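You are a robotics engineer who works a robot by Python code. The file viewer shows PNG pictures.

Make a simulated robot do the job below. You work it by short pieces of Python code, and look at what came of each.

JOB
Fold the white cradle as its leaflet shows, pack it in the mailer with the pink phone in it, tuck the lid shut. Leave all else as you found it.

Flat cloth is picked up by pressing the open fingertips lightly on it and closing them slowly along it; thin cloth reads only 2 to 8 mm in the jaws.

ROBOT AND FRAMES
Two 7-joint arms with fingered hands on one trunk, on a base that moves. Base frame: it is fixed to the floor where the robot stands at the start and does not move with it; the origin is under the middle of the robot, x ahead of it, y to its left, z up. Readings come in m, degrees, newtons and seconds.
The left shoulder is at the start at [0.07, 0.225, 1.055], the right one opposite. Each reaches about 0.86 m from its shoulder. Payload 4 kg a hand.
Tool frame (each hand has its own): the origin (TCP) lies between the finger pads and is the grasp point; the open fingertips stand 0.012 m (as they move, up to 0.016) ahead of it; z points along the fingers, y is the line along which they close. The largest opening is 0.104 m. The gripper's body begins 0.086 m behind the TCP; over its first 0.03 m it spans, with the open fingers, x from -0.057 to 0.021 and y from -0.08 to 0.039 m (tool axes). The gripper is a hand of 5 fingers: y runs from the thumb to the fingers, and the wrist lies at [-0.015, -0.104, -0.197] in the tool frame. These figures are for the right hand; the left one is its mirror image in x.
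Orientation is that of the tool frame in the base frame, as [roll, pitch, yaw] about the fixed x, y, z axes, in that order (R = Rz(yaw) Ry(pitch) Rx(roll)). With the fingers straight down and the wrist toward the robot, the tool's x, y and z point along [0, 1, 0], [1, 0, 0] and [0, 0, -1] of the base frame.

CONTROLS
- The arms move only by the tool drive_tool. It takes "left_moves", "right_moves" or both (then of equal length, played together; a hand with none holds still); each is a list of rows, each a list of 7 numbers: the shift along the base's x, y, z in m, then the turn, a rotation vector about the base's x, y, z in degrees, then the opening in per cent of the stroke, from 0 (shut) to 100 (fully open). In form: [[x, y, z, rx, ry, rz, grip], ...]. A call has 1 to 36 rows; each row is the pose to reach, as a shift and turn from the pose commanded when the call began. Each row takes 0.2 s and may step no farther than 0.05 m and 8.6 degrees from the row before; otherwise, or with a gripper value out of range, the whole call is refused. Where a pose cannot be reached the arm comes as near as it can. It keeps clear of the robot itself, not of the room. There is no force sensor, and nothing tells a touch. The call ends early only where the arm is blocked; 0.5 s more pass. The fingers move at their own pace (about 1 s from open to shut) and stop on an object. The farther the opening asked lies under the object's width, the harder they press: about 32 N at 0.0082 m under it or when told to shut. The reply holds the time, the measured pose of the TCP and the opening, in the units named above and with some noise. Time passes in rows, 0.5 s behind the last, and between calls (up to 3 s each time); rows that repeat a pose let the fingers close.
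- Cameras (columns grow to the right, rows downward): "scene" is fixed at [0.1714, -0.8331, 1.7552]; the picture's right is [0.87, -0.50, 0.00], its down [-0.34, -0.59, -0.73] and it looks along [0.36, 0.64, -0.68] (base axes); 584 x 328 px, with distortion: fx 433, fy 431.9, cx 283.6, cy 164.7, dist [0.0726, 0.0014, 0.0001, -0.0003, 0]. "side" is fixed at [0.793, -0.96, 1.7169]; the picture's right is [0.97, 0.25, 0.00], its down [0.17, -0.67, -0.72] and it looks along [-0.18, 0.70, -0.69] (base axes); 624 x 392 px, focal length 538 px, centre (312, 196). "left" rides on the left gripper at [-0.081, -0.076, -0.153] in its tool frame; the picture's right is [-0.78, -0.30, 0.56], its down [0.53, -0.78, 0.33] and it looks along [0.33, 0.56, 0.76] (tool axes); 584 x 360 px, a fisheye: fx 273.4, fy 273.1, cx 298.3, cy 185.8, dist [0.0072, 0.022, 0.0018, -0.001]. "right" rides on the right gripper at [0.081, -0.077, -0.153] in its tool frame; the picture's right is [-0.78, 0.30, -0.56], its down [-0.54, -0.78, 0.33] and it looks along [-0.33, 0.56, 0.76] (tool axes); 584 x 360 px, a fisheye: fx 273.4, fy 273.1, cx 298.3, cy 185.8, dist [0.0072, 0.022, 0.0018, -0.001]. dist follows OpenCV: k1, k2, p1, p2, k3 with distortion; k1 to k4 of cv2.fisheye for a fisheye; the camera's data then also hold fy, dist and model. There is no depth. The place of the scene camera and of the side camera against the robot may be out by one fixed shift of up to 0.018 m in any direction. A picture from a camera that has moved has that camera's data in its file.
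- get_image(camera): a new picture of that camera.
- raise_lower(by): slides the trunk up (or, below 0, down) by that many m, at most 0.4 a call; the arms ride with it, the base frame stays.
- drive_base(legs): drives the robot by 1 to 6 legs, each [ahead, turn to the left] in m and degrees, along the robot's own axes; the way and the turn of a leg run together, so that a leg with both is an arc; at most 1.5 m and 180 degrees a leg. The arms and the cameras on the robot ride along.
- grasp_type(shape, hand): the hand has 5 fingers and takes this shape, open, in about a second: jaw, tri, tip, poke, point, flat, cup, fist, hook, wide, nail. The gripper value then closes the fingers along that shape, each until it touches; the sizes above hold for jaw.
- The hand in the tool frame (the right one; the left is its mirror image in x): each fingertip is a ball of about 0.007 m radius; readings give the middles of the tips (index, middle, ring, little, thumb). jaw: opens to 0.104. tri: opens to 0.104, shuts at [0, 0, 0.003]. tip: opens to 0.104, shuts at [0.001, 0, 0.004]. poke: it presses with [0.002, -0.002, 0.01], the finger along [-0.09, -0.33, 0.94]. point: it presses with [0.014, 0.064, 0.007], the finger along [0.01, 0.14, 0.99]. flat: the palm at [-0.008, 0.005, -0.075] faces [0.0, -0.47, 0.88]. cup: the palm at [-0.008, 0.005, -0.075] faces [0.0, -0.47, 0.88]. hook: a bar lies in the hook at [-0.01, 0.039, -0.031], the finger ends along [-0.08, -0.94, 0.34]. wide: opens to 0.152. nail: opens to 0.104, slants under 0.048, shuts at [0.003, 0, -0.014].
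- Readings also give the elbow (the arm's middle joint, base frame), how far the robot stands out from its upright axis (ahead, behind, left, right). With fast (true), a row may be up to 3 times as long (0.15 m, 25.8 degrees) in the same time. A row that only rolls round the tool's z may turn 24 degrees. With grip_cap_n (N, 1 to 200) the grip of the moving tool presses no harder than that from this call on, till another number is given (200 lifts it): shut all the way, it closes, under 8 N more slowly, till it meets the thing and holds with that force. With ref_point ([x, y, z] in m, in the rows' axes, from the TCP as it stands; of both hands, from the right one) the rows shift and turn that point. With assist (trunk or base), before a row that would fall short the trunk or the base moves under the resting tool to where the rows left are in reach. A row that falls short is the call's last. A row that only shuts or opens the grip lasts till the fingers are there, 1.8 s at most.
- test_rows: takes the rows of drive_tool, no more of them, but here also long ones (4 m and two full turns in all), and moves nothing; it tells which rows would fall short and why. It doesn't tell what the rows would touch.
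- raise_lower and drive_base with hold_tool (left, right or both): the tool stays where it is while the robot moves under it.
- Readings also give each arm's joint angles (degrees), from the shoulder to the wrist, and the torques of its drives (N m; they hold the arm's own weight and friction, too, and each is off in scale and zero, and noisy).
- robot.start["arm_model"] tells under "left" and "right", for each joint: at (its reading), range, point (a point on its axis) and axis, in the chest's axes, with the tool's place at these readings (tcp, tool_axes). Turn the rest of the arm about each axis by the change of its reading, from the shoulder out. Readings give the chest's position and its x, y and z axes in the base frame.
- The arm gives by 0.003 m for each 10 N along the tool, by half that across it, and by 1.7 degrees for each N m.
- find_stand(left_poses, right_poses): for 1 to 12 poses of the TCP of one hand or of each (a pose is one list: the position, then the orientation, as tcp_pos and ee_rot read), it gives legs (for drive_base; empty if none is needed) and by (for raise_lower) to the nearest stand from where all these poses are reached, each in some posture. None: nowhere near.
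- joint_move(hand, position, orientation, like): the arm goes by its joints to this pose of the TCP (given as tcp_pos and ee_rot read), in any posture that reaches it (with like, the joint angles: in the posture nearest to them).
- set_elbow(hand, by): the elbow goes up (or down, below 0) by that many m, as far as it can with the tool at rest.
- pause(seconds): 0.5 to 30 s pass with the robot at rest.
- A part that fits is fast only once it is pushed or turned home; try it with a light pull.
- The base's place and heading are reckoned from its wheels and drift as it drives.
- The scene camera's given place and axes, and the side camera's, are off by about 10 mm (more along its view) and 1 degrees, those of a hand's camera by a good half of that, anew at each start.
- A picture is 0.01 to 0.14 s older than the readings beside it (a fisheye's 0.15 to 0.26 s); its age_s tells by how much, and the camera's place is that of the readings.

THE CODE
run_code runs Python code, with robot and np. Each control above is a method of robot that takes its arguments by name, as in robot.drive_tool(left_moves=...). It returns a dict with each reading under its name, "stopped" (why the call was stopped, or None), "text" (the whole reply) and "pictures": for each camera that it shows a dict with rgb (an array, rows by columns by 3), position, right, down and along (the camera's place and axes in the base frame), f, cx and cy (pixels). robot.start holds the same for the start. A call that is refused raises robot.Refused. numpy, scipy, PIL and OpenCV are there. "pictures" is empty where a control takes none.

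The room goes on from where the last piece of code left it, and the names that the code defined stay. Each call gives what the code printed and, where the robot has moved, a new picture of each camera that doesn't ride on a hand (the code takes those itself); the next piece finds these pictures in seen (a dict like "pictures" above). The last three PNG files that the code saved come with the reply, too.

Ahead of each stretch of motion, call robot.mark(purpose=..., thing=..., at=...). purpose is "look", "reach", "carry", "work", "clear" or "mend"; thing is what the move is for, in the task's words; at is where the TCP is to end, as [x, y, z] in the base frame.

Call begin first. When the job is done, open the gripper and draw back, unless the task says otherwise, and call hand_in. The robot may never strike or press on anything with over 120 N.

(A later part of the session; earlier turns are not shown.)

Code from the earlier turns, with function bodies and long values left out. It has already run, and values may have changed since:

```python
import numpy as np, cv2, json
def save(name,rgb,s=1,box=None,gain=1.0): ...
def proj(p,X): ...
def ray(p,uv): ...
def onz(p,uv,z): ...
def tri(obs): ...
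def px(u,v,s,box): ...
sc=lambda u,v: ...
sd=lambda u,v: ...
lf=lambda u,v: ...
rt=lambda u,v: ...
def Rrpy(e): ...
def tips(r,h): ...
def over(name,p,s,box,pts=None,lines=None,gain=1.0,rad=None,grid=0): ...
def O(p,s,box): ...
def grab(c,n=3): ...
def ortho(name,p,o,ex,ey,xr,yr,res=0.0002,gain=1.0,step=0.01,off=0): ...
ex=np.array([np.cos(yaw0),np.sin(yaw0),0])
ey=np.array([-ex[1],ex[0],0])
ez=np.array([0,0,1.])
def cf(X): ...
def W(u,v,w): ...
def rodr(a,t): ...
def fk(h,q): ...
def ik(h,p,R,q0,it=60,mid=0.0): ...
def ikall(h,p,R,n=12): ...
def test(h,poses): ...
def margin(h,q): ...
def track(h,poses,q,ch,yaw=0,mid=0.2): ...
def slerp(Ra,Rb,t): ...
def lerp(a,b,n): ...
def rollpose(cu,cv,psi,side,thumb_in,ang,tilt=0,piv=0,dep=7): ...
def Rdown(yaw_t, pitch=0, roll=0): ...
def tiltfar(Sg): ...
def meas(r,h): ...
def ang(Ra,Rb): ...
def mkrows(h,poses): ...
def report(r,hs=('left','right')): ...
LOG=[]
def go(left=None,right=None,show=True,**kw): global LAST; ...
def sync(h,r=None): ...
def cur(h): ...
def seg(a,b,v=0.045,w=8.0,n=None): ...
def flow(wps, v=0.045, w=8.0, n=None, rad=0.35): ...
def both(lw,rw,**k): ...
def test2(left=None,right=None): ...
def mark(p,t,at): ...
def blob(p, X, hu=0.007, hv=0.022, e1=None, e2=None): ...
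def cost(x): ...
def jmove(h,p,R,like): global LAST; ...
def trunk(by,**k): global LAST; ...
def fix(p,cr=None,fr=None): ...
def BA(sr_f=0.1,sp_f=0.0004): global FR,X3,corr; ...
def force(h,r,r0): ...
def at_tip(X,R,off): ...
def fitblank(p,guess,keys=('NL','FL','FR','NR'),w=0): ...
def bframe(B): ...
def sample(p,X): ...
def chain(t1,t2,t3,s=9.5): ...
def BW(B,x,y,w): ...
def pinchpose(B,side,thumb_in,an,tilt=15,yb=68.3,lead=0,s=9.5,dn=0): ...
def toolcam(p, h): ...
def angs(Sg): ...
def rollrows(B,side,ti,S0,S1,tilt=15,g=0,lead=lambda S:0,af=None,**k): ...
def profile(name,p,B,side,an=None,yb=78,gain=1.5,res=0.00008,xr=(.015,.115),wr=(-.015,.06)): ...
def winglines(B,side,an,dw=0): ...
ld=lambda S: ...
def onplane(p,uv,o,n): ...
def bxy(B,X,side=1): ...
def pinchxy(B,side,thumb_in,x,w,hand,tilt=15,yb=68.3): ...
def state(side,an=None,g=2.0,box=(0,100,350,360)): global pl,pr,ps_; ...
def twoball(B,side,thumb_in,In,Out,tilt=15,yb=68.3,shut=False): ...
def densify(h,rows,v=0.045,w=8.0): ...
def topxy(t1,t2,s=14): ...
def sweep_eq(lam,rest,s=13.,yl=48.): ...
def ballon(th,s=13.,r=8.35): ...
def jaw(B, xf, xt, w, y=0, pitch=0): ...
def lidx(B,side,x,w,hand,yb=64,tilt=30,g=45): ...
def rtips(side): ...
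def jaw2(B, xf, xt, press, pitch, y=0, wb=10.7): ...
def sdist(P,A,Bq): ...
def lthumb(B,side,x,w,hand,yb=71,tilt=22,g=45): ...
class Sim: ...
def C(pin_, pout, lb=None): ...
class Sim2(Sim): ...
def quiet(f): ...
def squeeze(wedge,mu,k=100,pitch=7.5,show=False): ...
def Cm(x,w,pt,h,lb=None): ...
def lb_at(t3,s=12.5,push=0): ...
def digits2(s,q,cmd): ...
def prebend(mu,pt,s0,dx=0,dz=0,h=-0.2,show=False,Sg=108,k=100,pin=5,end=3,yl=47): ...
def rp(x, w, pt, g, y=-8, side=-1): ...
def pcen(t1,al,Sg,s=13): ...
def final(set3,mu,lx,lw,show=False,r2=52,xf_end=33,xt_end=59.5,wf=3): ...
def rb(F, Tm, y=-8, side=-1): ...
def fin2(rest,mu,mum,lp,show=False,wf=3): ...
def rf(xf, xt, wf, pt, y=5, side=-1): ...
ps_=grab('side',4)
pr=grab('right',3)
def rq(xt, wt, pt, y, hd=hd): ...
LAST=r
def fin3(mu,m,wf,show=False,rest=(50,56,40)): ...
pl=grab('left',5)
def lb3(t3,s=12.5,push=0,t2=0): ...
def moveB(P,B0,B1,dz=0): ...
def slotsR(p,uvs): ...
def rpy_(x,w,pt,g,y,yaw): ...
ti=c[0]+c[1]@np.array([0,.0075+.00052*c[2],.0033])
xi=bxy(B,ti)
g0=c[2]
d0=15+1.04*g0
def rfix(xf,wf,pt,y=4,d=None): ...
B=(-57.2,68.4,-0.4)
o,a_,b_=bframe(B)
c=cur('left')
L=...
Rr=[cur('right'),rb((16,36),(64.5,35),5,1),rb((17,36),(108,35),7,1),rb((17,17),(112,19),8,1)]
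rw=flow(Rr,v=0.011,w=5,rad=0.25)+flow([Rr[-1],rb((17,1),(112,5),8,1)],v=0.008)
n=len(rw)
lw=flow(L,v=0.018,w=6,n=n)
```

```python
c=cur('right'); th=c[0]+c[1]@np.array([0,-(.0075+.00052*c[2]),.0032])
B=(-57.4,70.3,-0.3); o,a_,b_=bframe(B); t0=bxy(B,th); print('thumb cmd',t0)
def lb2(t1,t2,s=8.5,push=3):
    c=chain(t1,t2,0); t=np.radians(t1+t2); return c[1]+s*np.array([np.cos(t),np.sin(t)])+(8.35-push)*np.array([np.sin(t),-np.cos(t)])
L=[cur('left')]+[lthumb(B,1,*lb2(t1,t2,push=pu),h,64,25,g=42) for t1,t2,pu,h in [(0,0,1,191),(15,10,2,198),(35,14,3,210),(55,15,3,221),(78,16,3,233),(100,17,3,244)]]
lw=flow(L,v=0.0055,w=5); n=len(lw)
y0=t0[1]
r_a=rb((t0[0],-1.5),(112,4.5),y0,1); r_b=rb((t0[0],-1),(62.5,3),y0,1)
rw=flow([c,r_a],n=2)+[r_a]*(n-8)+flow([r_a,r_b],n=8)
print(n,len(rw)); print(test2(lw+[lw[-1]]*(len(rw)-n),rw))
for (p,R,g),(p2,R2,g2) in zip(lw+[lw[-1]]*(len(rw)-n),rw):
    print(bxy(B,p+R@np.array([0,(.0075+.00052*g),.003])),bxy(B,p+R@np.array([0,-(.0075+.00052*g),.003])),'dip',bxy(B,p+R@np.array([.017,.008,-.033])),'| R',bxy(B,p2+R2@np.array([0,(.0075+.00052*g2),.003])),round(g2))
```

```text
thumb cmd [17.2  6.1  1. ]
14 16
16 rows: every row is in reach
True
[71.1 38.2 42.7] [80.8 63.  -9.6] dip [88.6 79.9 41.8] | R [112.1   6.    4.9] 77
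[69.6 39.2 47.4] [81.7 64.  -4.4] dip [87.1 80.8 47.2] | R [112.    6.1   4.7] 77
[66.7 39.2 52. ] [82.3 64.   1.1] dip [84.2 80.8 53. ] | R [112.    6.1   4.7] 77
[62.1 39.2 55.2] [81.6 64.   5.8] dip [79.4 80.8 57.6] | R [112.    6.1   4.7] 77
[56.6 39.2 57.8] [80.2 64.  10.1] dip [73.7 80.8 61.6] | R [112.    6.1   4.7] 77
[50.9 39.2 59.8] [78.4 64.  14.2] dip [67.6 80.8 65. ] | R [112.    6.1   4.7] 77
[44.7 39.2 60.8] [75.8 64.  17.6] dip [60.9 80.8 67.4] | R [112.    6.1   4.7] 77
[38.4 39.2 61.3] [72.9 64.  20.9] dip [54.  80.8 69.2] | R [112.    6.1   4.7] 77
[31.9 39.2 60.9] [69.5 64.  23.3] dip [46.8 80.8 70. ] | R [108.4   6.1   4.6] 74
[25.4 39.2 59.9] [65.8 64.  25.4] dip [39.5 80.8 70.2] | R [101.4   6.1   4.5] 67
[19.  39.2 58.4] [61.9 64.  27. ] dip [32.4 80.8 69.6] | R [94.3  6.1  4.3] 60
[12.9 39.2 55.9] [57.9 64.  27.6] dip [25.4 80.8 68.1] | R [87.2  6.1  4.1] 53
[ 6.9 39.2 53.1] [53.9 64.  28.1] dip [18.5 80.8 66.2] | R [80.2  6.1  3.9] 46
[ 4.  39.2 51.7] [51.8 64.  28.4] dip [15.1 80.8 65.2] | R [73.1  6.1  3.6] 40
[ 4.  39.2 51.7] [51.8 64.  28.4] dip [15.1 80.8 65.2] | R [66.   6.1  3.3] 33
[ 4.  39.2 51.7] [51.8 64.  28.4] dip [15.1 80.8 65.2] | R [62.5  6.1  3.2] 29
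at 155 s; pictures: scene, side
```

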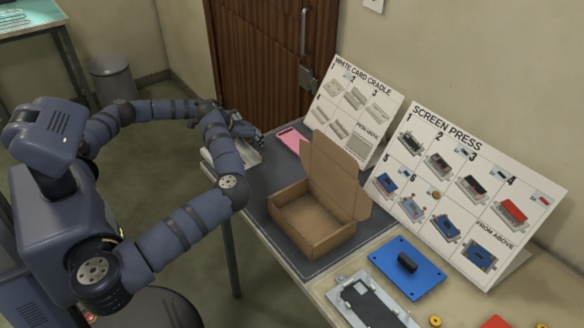

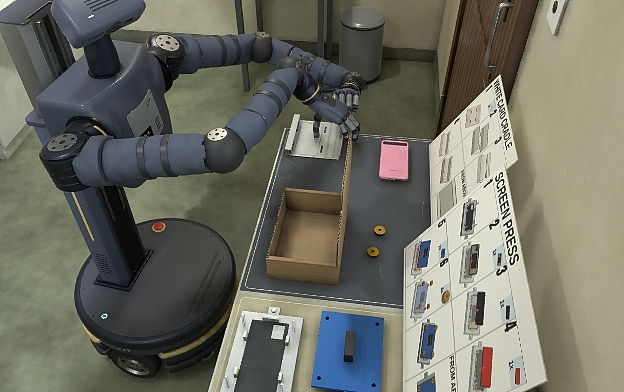

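```python
L=[cur('left')]+[lthumb(B,1,*lb2(t1,t2,push=pu),h,65,tl,g=g) for t1,t2,pu,h,tl,g in [(0,0,1,191,24,41),(15,10,2,198,22,38),(35,14,3,210,20,36),(55,15,3,221,20,36),(78,16,3,233,20,36),(100,17,3,244,20,36)]]
lw=flow(L,v=0.0055,w=5); n=len(lw)
r_m=rb((t0[0],-1.2),(78,3.6),y0,1)
rw=flow([c,r_a],n=2)+[r_a]*(n-8)+flow([r_a,r_m],n=6)
print(n,len(rw)); print(test2(lw,rw))
mark('work','white cradle',lw[-1][0])
go(left=lw,right=rw)
rtips(1); state(1,(100,17,70))
```

```text
14 14
14 rows: every row is in reach
True
NOTE ["left joints allow a turn about the tool's z of: [180.0, -140.0]", "right joints allow a turn about the tool's z of: [40.0, -120.0]"]
t 158.7 stopped None chest z 0.9551
left T [-28.1 128.1  40.9] err [ 0.3 -0.9  3.4] rot err 0.3 gap 0.0369 q [58.9, 60.6, -63.6, 78.3, -6.2, 85.1, 19.8] tq [10.08, 7.2, 5.16, 2.35, 0.47, 0.99, 0.33]
    tips [[-48.8, 115.2, 51.3], [-35.4, 174.0, 54.2], [-27.4, 182.1, 69.4], [-24.3, 188.4, 79.3], [-5.9, 134.5, 34.8]]
right T [-4.6 75.8 14.2] err [ 5.5 -0.4 12. ] rot err 0.8 gap 0.0443 q [96.8, -7.0, -88.7, 79.4, 55.5, -84.9, 82.5] tq [5.91, -2.04, -0.44, 4.71, 3.28, -1.11, -0.57]
    tips [[25.3, 81.3, 12.3], [25.6, 64.7, 13.0], [24.6, 48.6, 16.2], [26.8, 33.4, 28.2], [-26.5, 78.7, 9.9]]
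right tips [[82.6, 11.4, 14.5], [83.0, -5.2, 15.2], [82.1, -21.3, 18.4], [84.4, -36.5, 30.4], [30.8, 8.6, 12.1]] force [ -9.6  -2.8 -21.9]
left index [ 8.4 44.9 53.5] thumb [51.2 64.5 37. ] [0.0004, 0.0261, 0.0043] [0.0041, -0.0235, 0.0016]
at 159 s; pictures: scene, side, a.png, b.png, c.png
```

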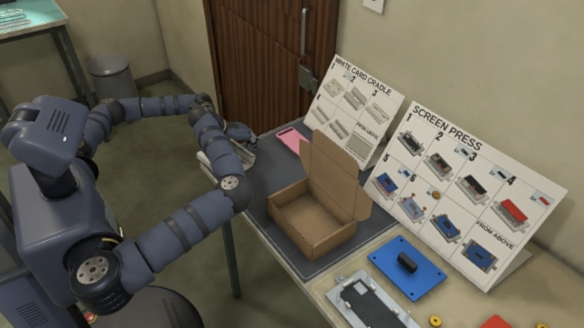

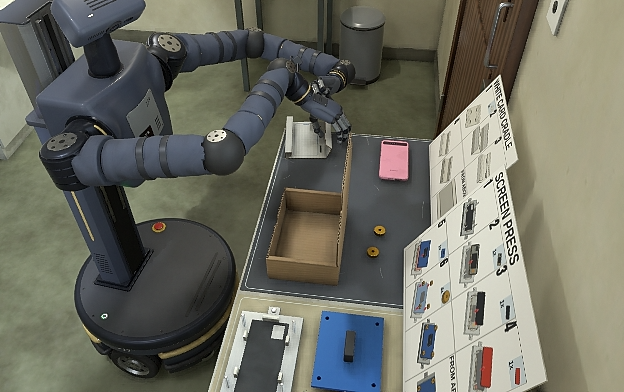

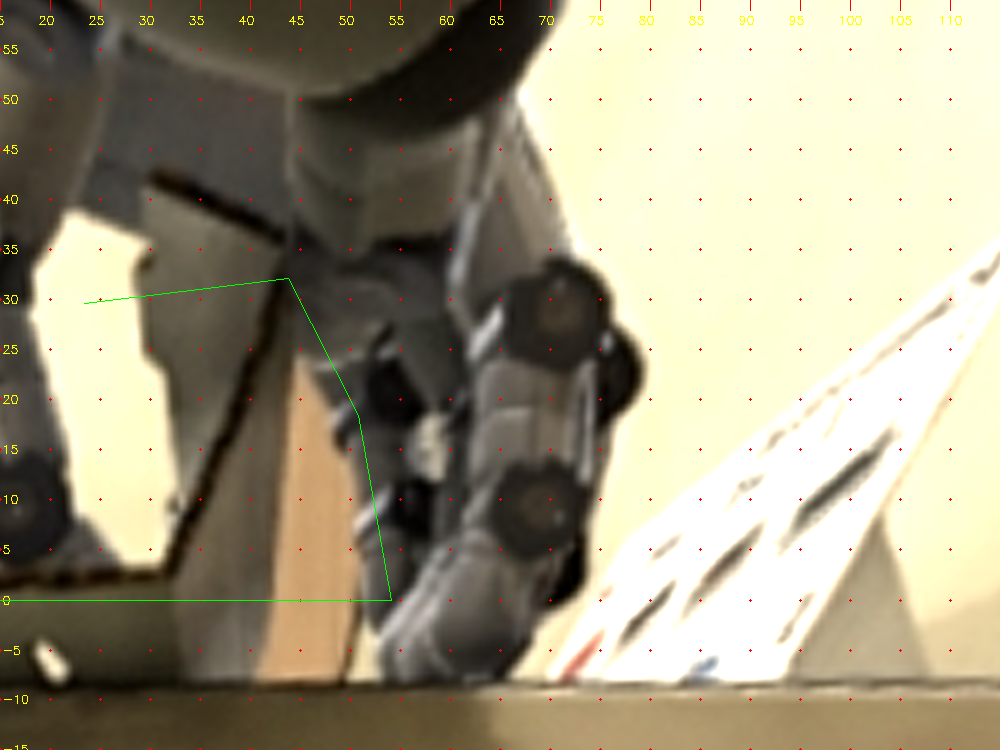

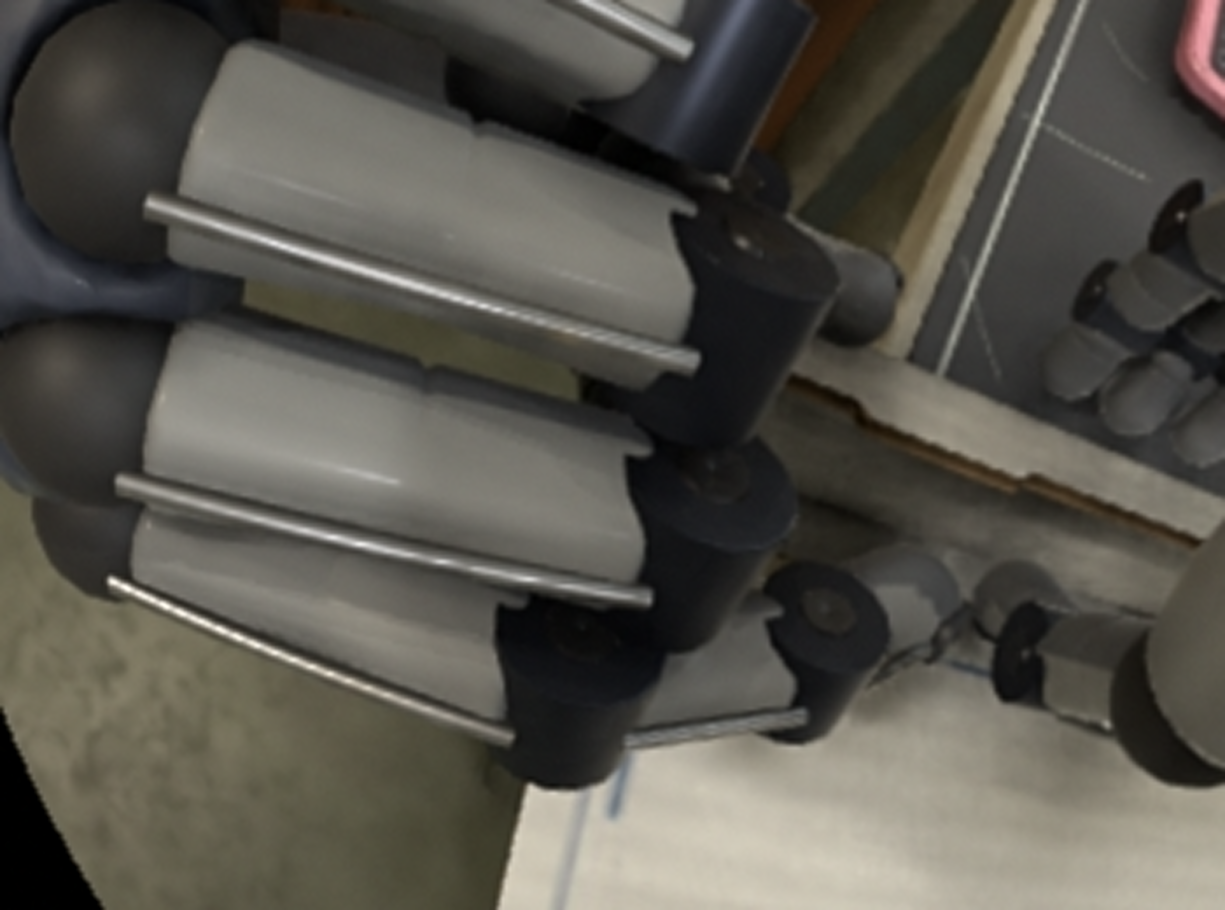

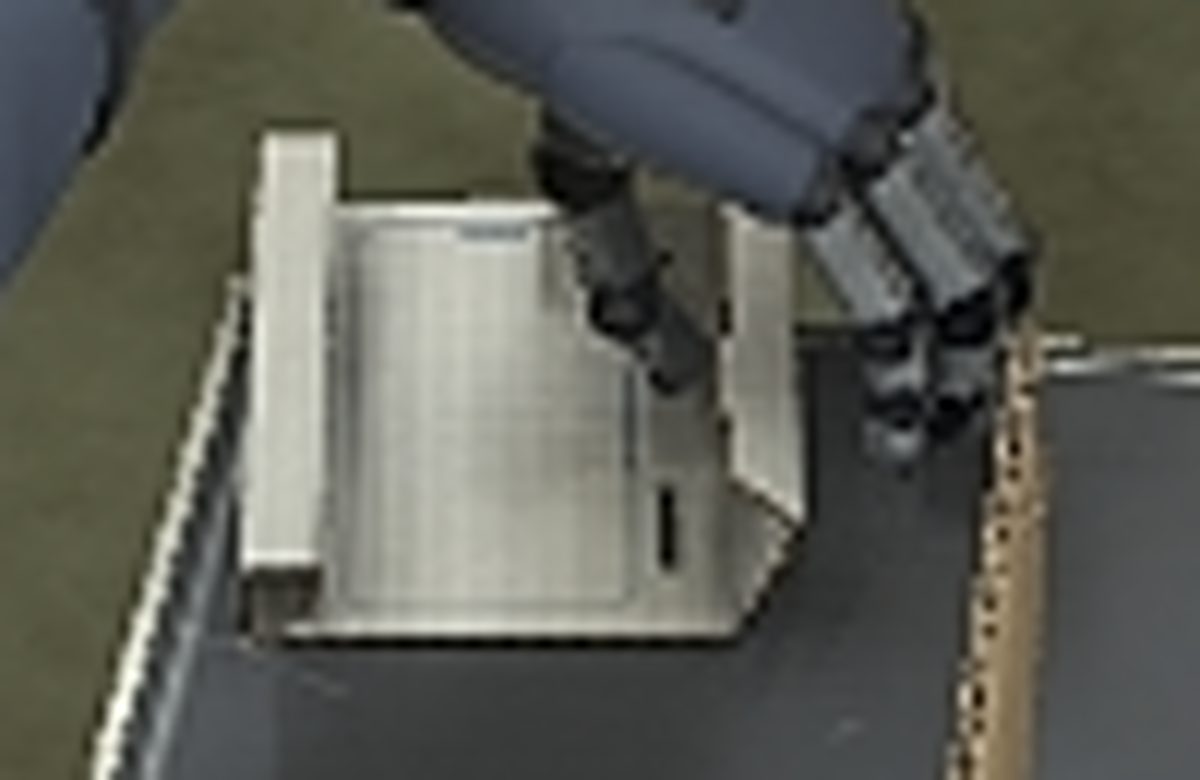

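```python
ortho('a.png',fix(ps_),W(0,0,-0.9),ex,ey,(-.14,.05),(-.04,.16),res=0.00018,gain=1.0)
ortho('b.png',fix(pr),W(0,0,-0.9),ex,ey,(-.11,.07),(-.02,.16),res=0.0002,gain=1.2)
save('c.png',pl['rgb'],2.5,None,1.5)
print(LAST['right_fingertips'])
```

```text
[[0.0059, 0.0295, 0.0044], [-0.0107, 0.0301, 0.0036], [-0.0268, 0.0296, 0.0002], [-0.0418, 0.033, -0.0118], [0.0026, -0.0223, 0.0025]]
at 159 s; pictures: a.png, b.png, c.png
```

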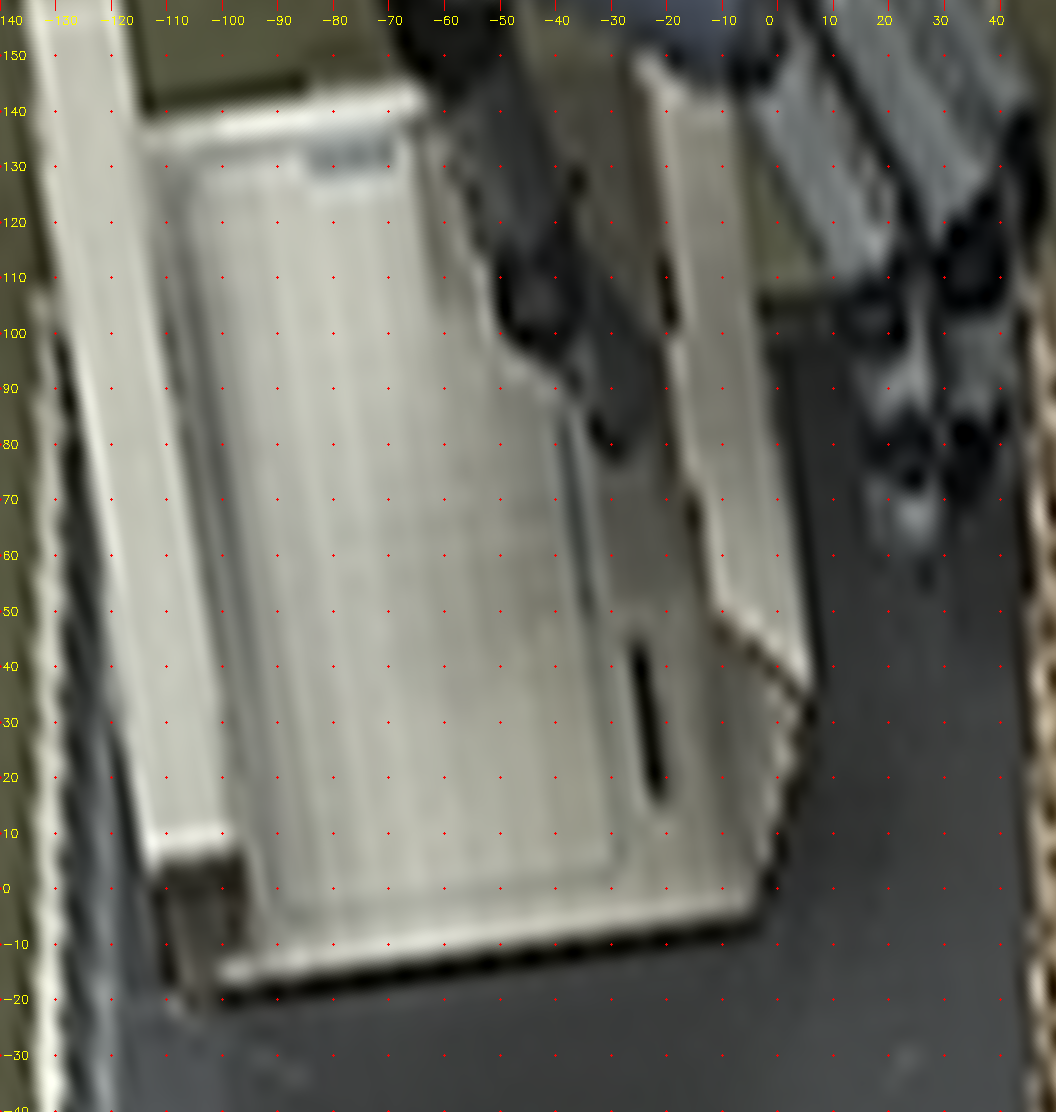

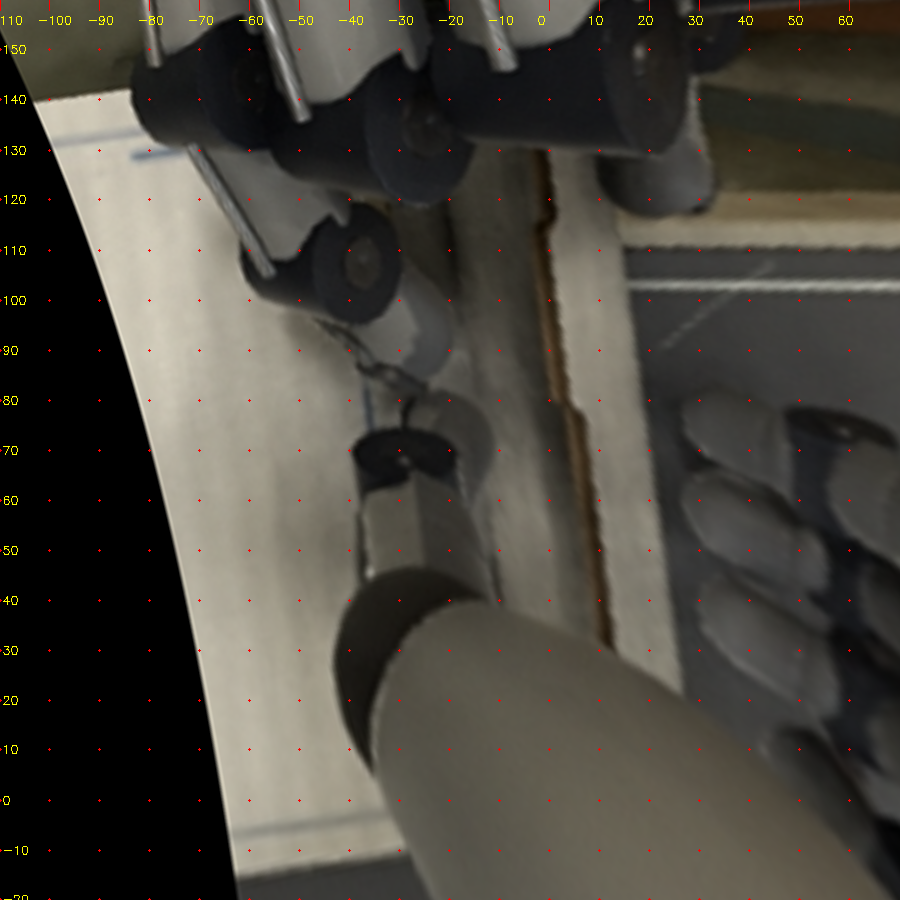

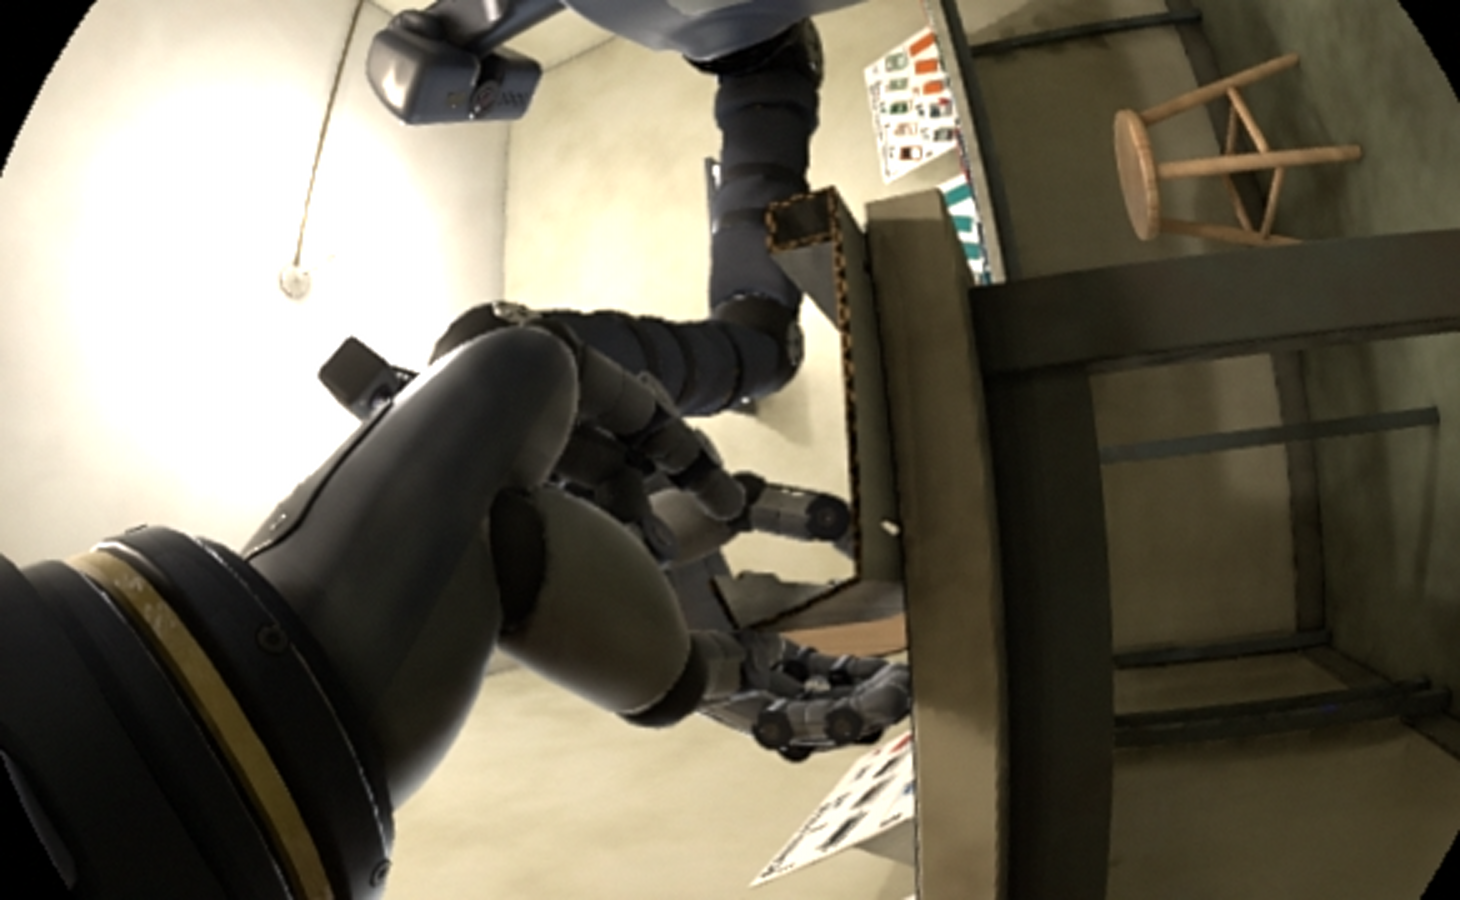

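```python
B=(-66.5,64.8,7.3); o,a_,b_=bframe(B)
def rby(F,Tm,y,yaw):
    d=np.subtract(Tm,F); m=np.add(F,Tm)/2
    return rpy_(m[0],m[1],np.degrees(np.arctan2(d[1],d[0])),max(0,(np.linalg.norm(d)-15)/1.04),y,yaw)
c=cur('right'); th=bxy(B,c[0]+c[1]@np.array([0,-(.0075+.00052*c[2]),.0032])); print('thumb cmd',th)
r1=rby((th[0],2),(th[0]+46,4.5),th[1]-1,4)
rw=flow([c,r1],n=4)
c=cur('left')
L=[c,(c[0]+b_*0.028+a_*0.009,c[1],c[2]),lidx(B,1,-5,42,205,58,49,g=65),lidx(B,1,-22,17,190,23,58,g=78)]
lw=[c]*2+flow(L,v=0.018,w=7)+flow([L[-1],lidx(B,1,-22,-1.5,190,22,59,g=78)],v=0.008)
print(len(lw)); print(test2(lw,rw+[rw[-1]]*(len(lw)-len(rw))))
for (p,R,g) in lw:
    print(bxy(B,p+R@np.array([0,(.0075+.00052*g),.003])),bxy(B,p+R@np.array([0,-(.0075+.00052*g),.003])),'dip',bxy(B,p+R@np.array([.017,.008,-.033])),'little dip',bxy(B,p+R@np.array([.045,.012,-.045])),'back',bxy(B,p+R@np.array([.0,.039,-.116])))
print('right cam',bxy(B,r1[0]+r1[1]@np.array([.081,-.077,-.153])))
```

```text
thumb cmd [27.6  8.1 -1.2]
19
19 rows: every row is in reach
True
[23.4 50.  50. ] [69.6 61.9 28.4] dip [40.3 88.1 63.2] little dip [46.8 97.2 91.8] back [ -9.4 162.7  73.1]
[23.4 50.  50. ] [69.6 61.9 28.4] dip [40.3 88.1 63.2] little dip [46.8 97.2 91.8] back [ -9.4 162.7  73.1]
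[26.  58.2 50. ] [72.3 70.1 28.4] dip [43.  96.4 63.2] little dip [ 49.4 105.5  91.8] back [ -6.7 171.   73.1]
[30.5 73.5 50. ] [76.8 85.7 28.1] dip [ 47.5 111.7  63.2] little dip [ 54.1 120.8  91.8] back [ -2.5 186.1  73.6]
[27.1 76.4 49.7] [73.8 92.5 24.2] dip [ 44.3 115.3  62.7] little dip [ 52.3 123.5  91.2] back [ -8.2 186.7  79.2]
[21.  74.2 49.3] [67.3 96.  19. ] dip [ 38.4 114.1  62. ] little dip [ 48.2 121.4  90.2] back [-16.8 181.   86.7]
[15.3 71.8 48.8] [60.3 99.8 14. ] dip [ 32.7 112.9  61.2] little dip [ 44.4 119.4  88.8] back [-24.2 174.7  94. ]
[10.2 69.2 48.1] [ 52.7 103.8   9.1] dip [ 27.2 111.7  60.2] little dip [ 40.8 117.5  87.1] back [-30.3 167.9 101. ]
[ 5.6 66.4 47.1] [ 44.6 108.    4.4] dip [ 22.  110.4  59. ] little dip [ 37.5 115.7  85. ] back [-35.2 160.6 107.4]
[ 1.4 63.6 45.8] [ 35.9 112.3   0.1] dip [ 17.  109.2  57.5] little dip [ 34.3 114.2  82.5] back [-38.8 153.  113.2]
[-2.2 60.7 44.1] [ 26.6 116.6  -3.8] dip [ 12.2 108.   55.9] little dip [ 31.2 112.8  79.6] back [-41.2 145.2 118.3]
[-6.5 55.  40.2] [ 16.4 118.   -9.3] dip [  7.3 103.9  52.1] little dip [ 28.  108.4  74.3] back [-42.1 134.8 120.9]
[-12.5  43.5  32.1] [  5.  113.8 -18.4] dip [ 1.7 93.9 44.1] little dip [24.4 97.9 64.4] back [-41.4 119.5 119.1]
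[-18.9  29.9  22.3] [ -7.1 107.7 -28.2] dip [-4.  82.1 34.4] little dip [20.5 85.3 52.5] back [-39.8 102.5 114.7]
[-22.   23.2  17.3] [-13.2 104.7 -32.9] dip [-6.9 76.2 29.4] little dip [18.5 79.2 46.3] back [-38.7  93.9 111.9]
[-22.   23.   14.2] [-13.2 104.7 -35.8] dip [-6.9 76.  26.4] little dip [18.5 78.9 43.4] back [-38.8  93.5 109. ]
[-22.   22.7   8. ] [-13.3 104.6 -41.5] dip [-7.  75.6 20.6] little dip [18.4 78.5 37.6] back [-38.8  92.6 103.3]
[-22.   22.3   1.8] [-13.4 104.6 -47.2] dip [-7.1 75.2 14.7] little dip [18.4 78.  31.7] back [-38.9  91.7  97.5]
[-22.   22.2  -1.2] [-13.4 104.5 -50. ] dip [-7.1 75.  11.8] little dip [18.4 77.8 28.8] back [-38.9  91.2  94.6]
right cam [-30.   92.9 155. ]
at 159 s; pictures: scene, side
```

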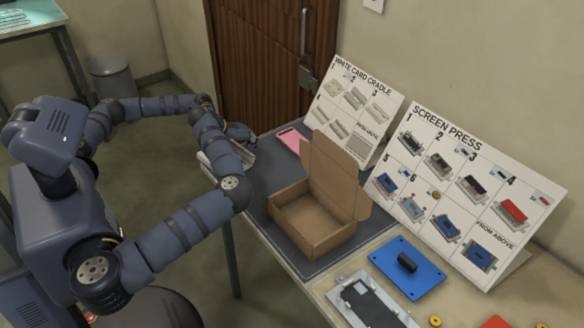

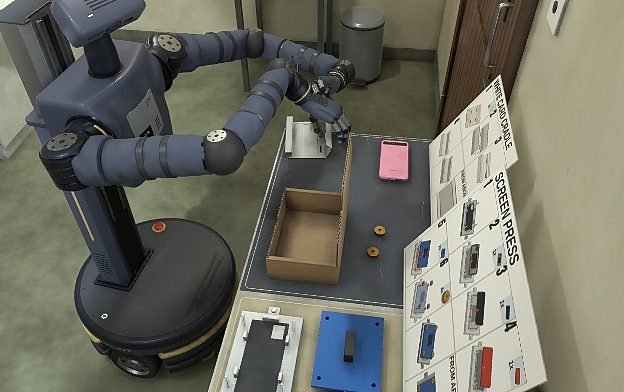

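```python
mark('work','white cradle',lw[-1][0])
go(left=lw,right=rw)
rtips(1); state(1,(50,3,70))
ortho('a.png',fix(ps_),W(0,0,-0.9),ex,ey,(-.14,.05),(-.04,.16),res=0.0002,gain=1.0)
```

```text
NOTE ["left joints allow a turn about the tool's z of: [160.0, -30.0]", "right joints allow a turn about the tool's z of: [40.0, -120.0]"]
t 163.0 stopped None chest z 0.955
left T [-94.2 128.4 -20.6] err [-1.4  1.5  4.7] rot err 1.1 gap 0.0809 q [63.5, 81.1, -71.9, 114.1, -31.8, 41.4, 94.4] tq [3.91, 5.47, 3.86, 0.31, -0.38, 0.02, -0.15]
    tips [[-91.3, 82.7, 4.1], [-96.0, 156.9, 18.4], [-80.9, 165.6, 25.9], [-72.3, 170.8, 32.8], [-93.3, 168.3, -48.7]]
right T [-13.8  78.7   9.6] err [3.6 0.4 5.4] rot err 0.6 gap 0.0294 q [96.2, -5.6, -88.2, 81.4, 56.5, -83.1, 79.3] tq [11.39, -0.29, 3.8, 2.65, 1.24, -0.28, -0.25]
    tips [[8.0, 86.3, 8.2], [9.7, 69.4, 7.5], [11.2, 53.3, 9.5], [13.9, 37.1, 23.2], [-24.7, 79.4, 10.3]]
right tips [[76.6, 11.9, 10.4], [76.2, -5.1, 9.7], [75.6, -21.2, 11.7], [76.2, -37.7, 25.4], [43.3, 9.2, 12.5]] force [ -4.7  -0.7 -10.9]
left index [-22.3  20.9   6.3] thumb [-13.4 106.  -46.5] [0.0015, 0.0519, 0.0032] [0.0008, -0.0487, 0.0034]
at 163 s; pictures: scene, side, b.png, c.png, a.png
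```

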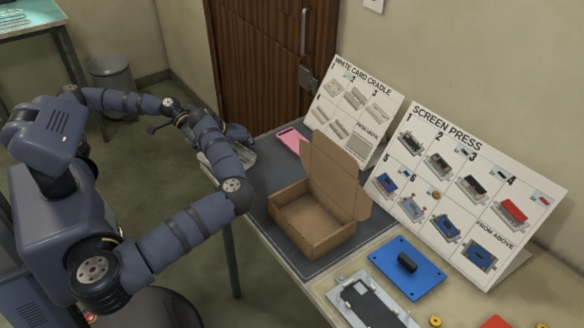

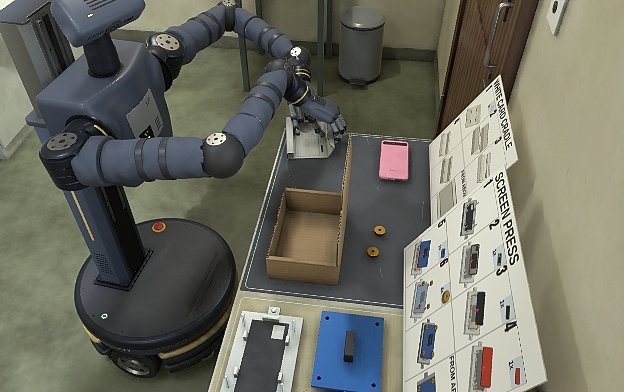

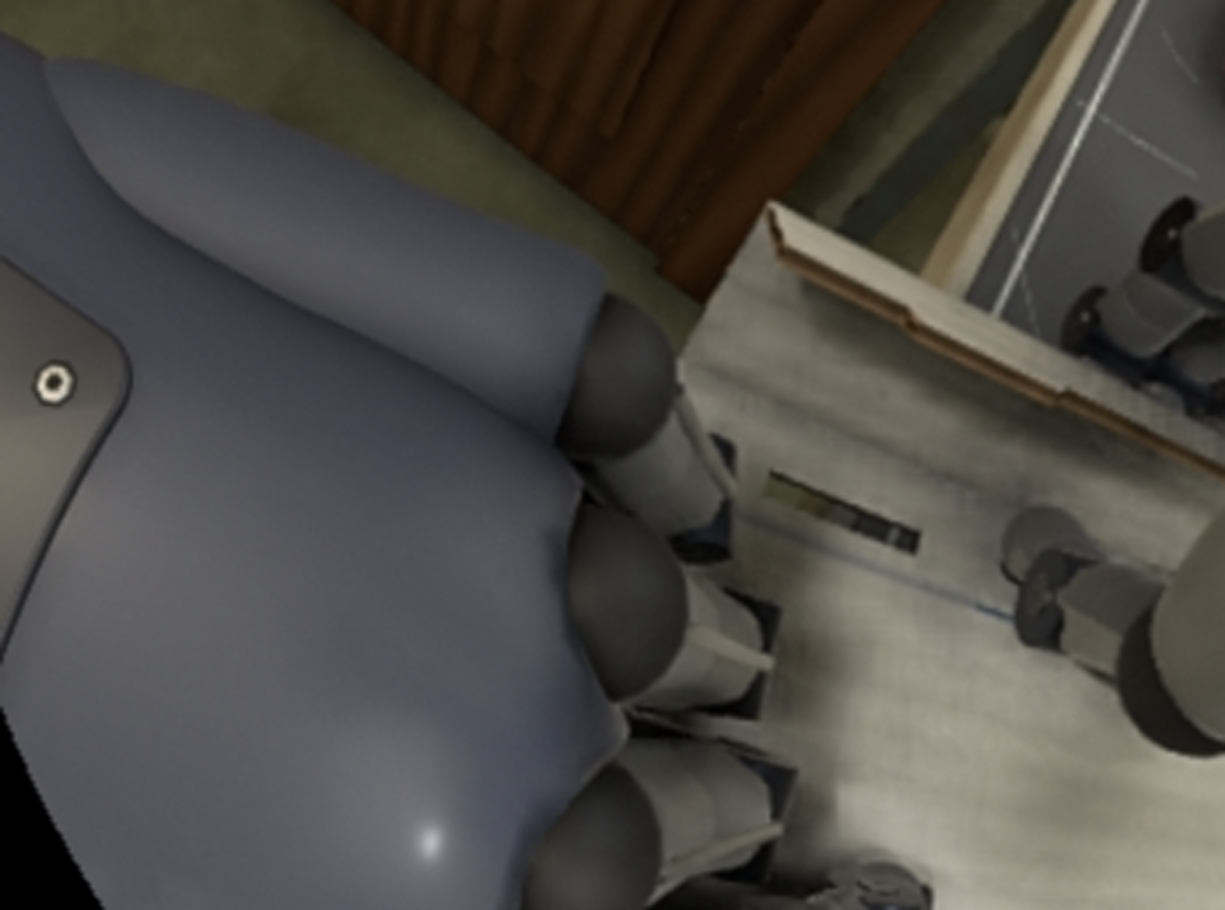

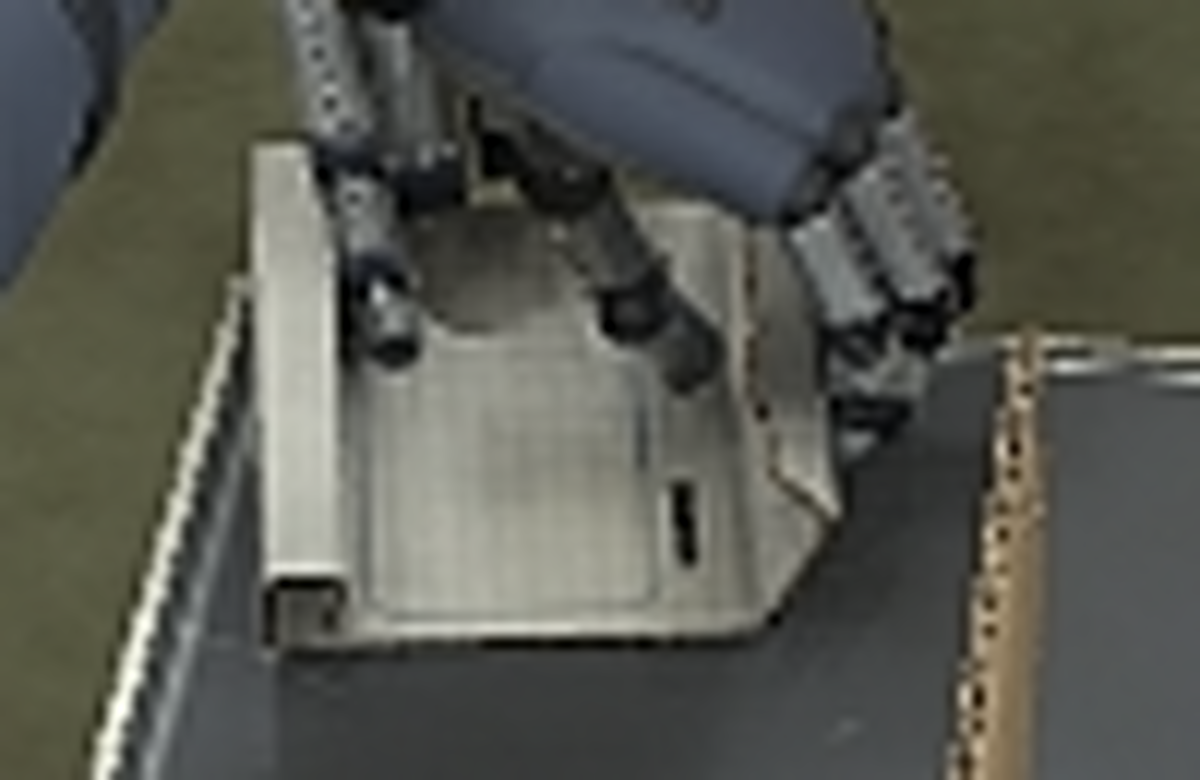

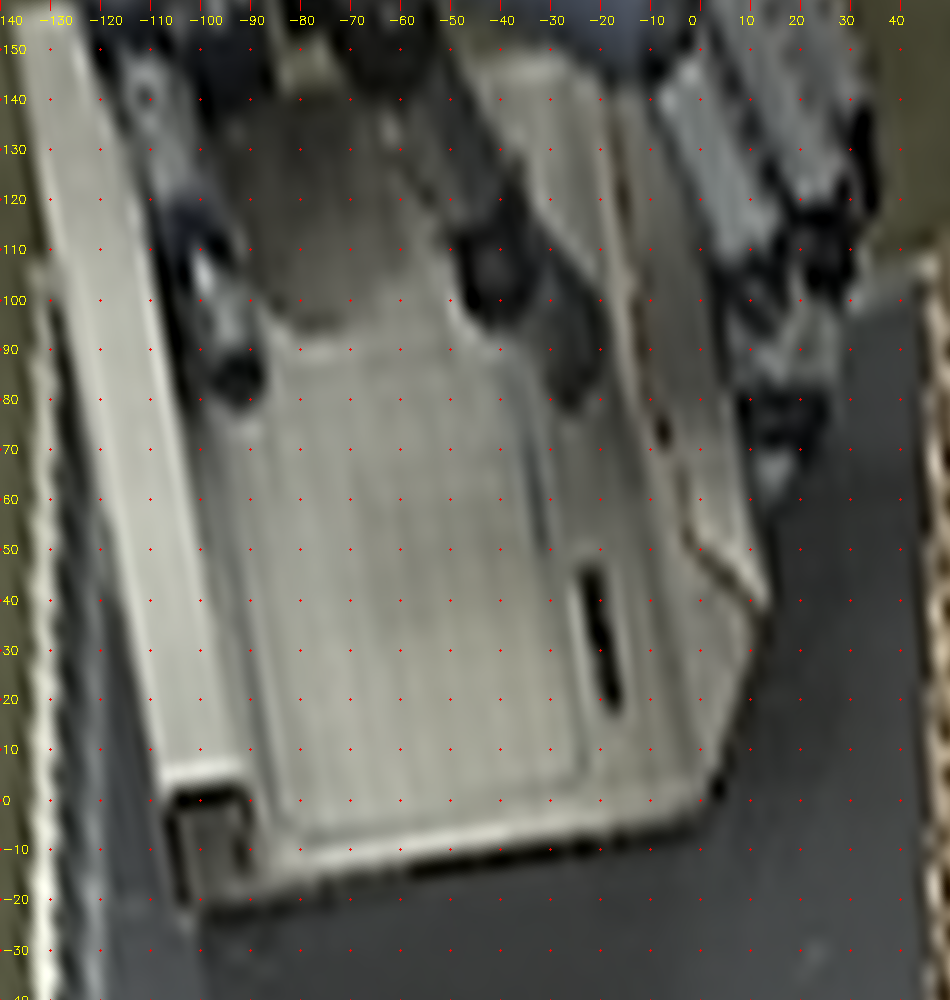

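```python
B=(-64,64.2,10.3); o,a_,b_=bframe(B)
c=cur('right'); print(bxy(B,c[0]),c[2]); g0=c[2]; d0=15+1.04*g0
def rfix(xf,wf,pt,y,yaw,d=None):
    d=d or d0; t=np.radians(pt); return rby((xf-d*np.cos(t),wf-d*np.sin(t)),(xf,wf),y,yaw)
Rr=[c,rfix(73,12.5,-3,5,6),rfix(68,13.5,-3,5,8),rfix(61.5,14.5,-2,5,8)]
rw=flow(Rr,v=0.004,w=3); print(len(rw)); print(test2(None,rw))
cl=cur('left'); lw=flow([cl,(cl[0]-ez*0.002,cl[1],cl[2])],n=2)
mark('work','white cradle',Rr[-1][0])
go(left=lw,right=rw)
rtips(1); state(1,(88,5,78))
ortho('a.png',fix(ps_),W(0,0,-0.9),ex,ey,(-.14,.05),(-.04,.16),res=0.0002,gain=1.0)
```

```text
[48.4  5.5  6.4] 29.872966050047918
7
7 rows: every row is in reach
True
NOTE ["left joints allow a turn about the tool's z of: [300.0, -30.0]", "right joints allow a turn about the tool's z of: [40.0, -110.0]"]
t 164.9 stopped None chest z 0.9569
left T [-92.4 126.4 -18.9] err [ 0.4 -0.5  8.4] rot err 1.7 gap 0.0792 q [63.0, 80.9, -71.7, 113.9, -30.7, 41.3, 93.1] tq [2.77, 6.89, 1.22, -1.24, -1.91, -0.03, -0.14]
    tips [[-91.0, 83.5, 4.9], [-94.1, 155.2, 19.9], [-79.0, 163.9, 27.3], [-70.3, 169.1, 34.2], [-91.3, 166.0, -47.4]]
right T [-23.   74.9  14.5] err [ 3.9 -1.1 -1.8] rot err 0.1 gap 0.0306 q [96.3, -4.7, -86.3, 80.2, 62.7, -82.7, 72.0] tq [16.71, -0.67, 8.46, 2.81, 0.36, 0.24, 0.02]
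    tips [[-1.6, 84.5, 8.9], [0.5, 67.0, 10.4], [4.6, 50.9, 13.3], [10.2, 36.0, 25.7], [-45.7, 71.1, 12.9]]
right tips [[65.0, 8.8, 11.1], [64.0, -8.8, 12.6], [65.1, -25.3, 15.5], [67.9, -41.0, 27.9], [19.2, 3.5, 15.1]] force [-6.2  0.5  1.2]
left index [-23.2  23.8   7.1] thumb [ -8.6 105.1 -45.2] [0.0003, 0.049, 0.0027] [0.0008, -0.0487, 0.0034]
at 165 s; pictures: scene, side, b.png, c.png, a.png
```

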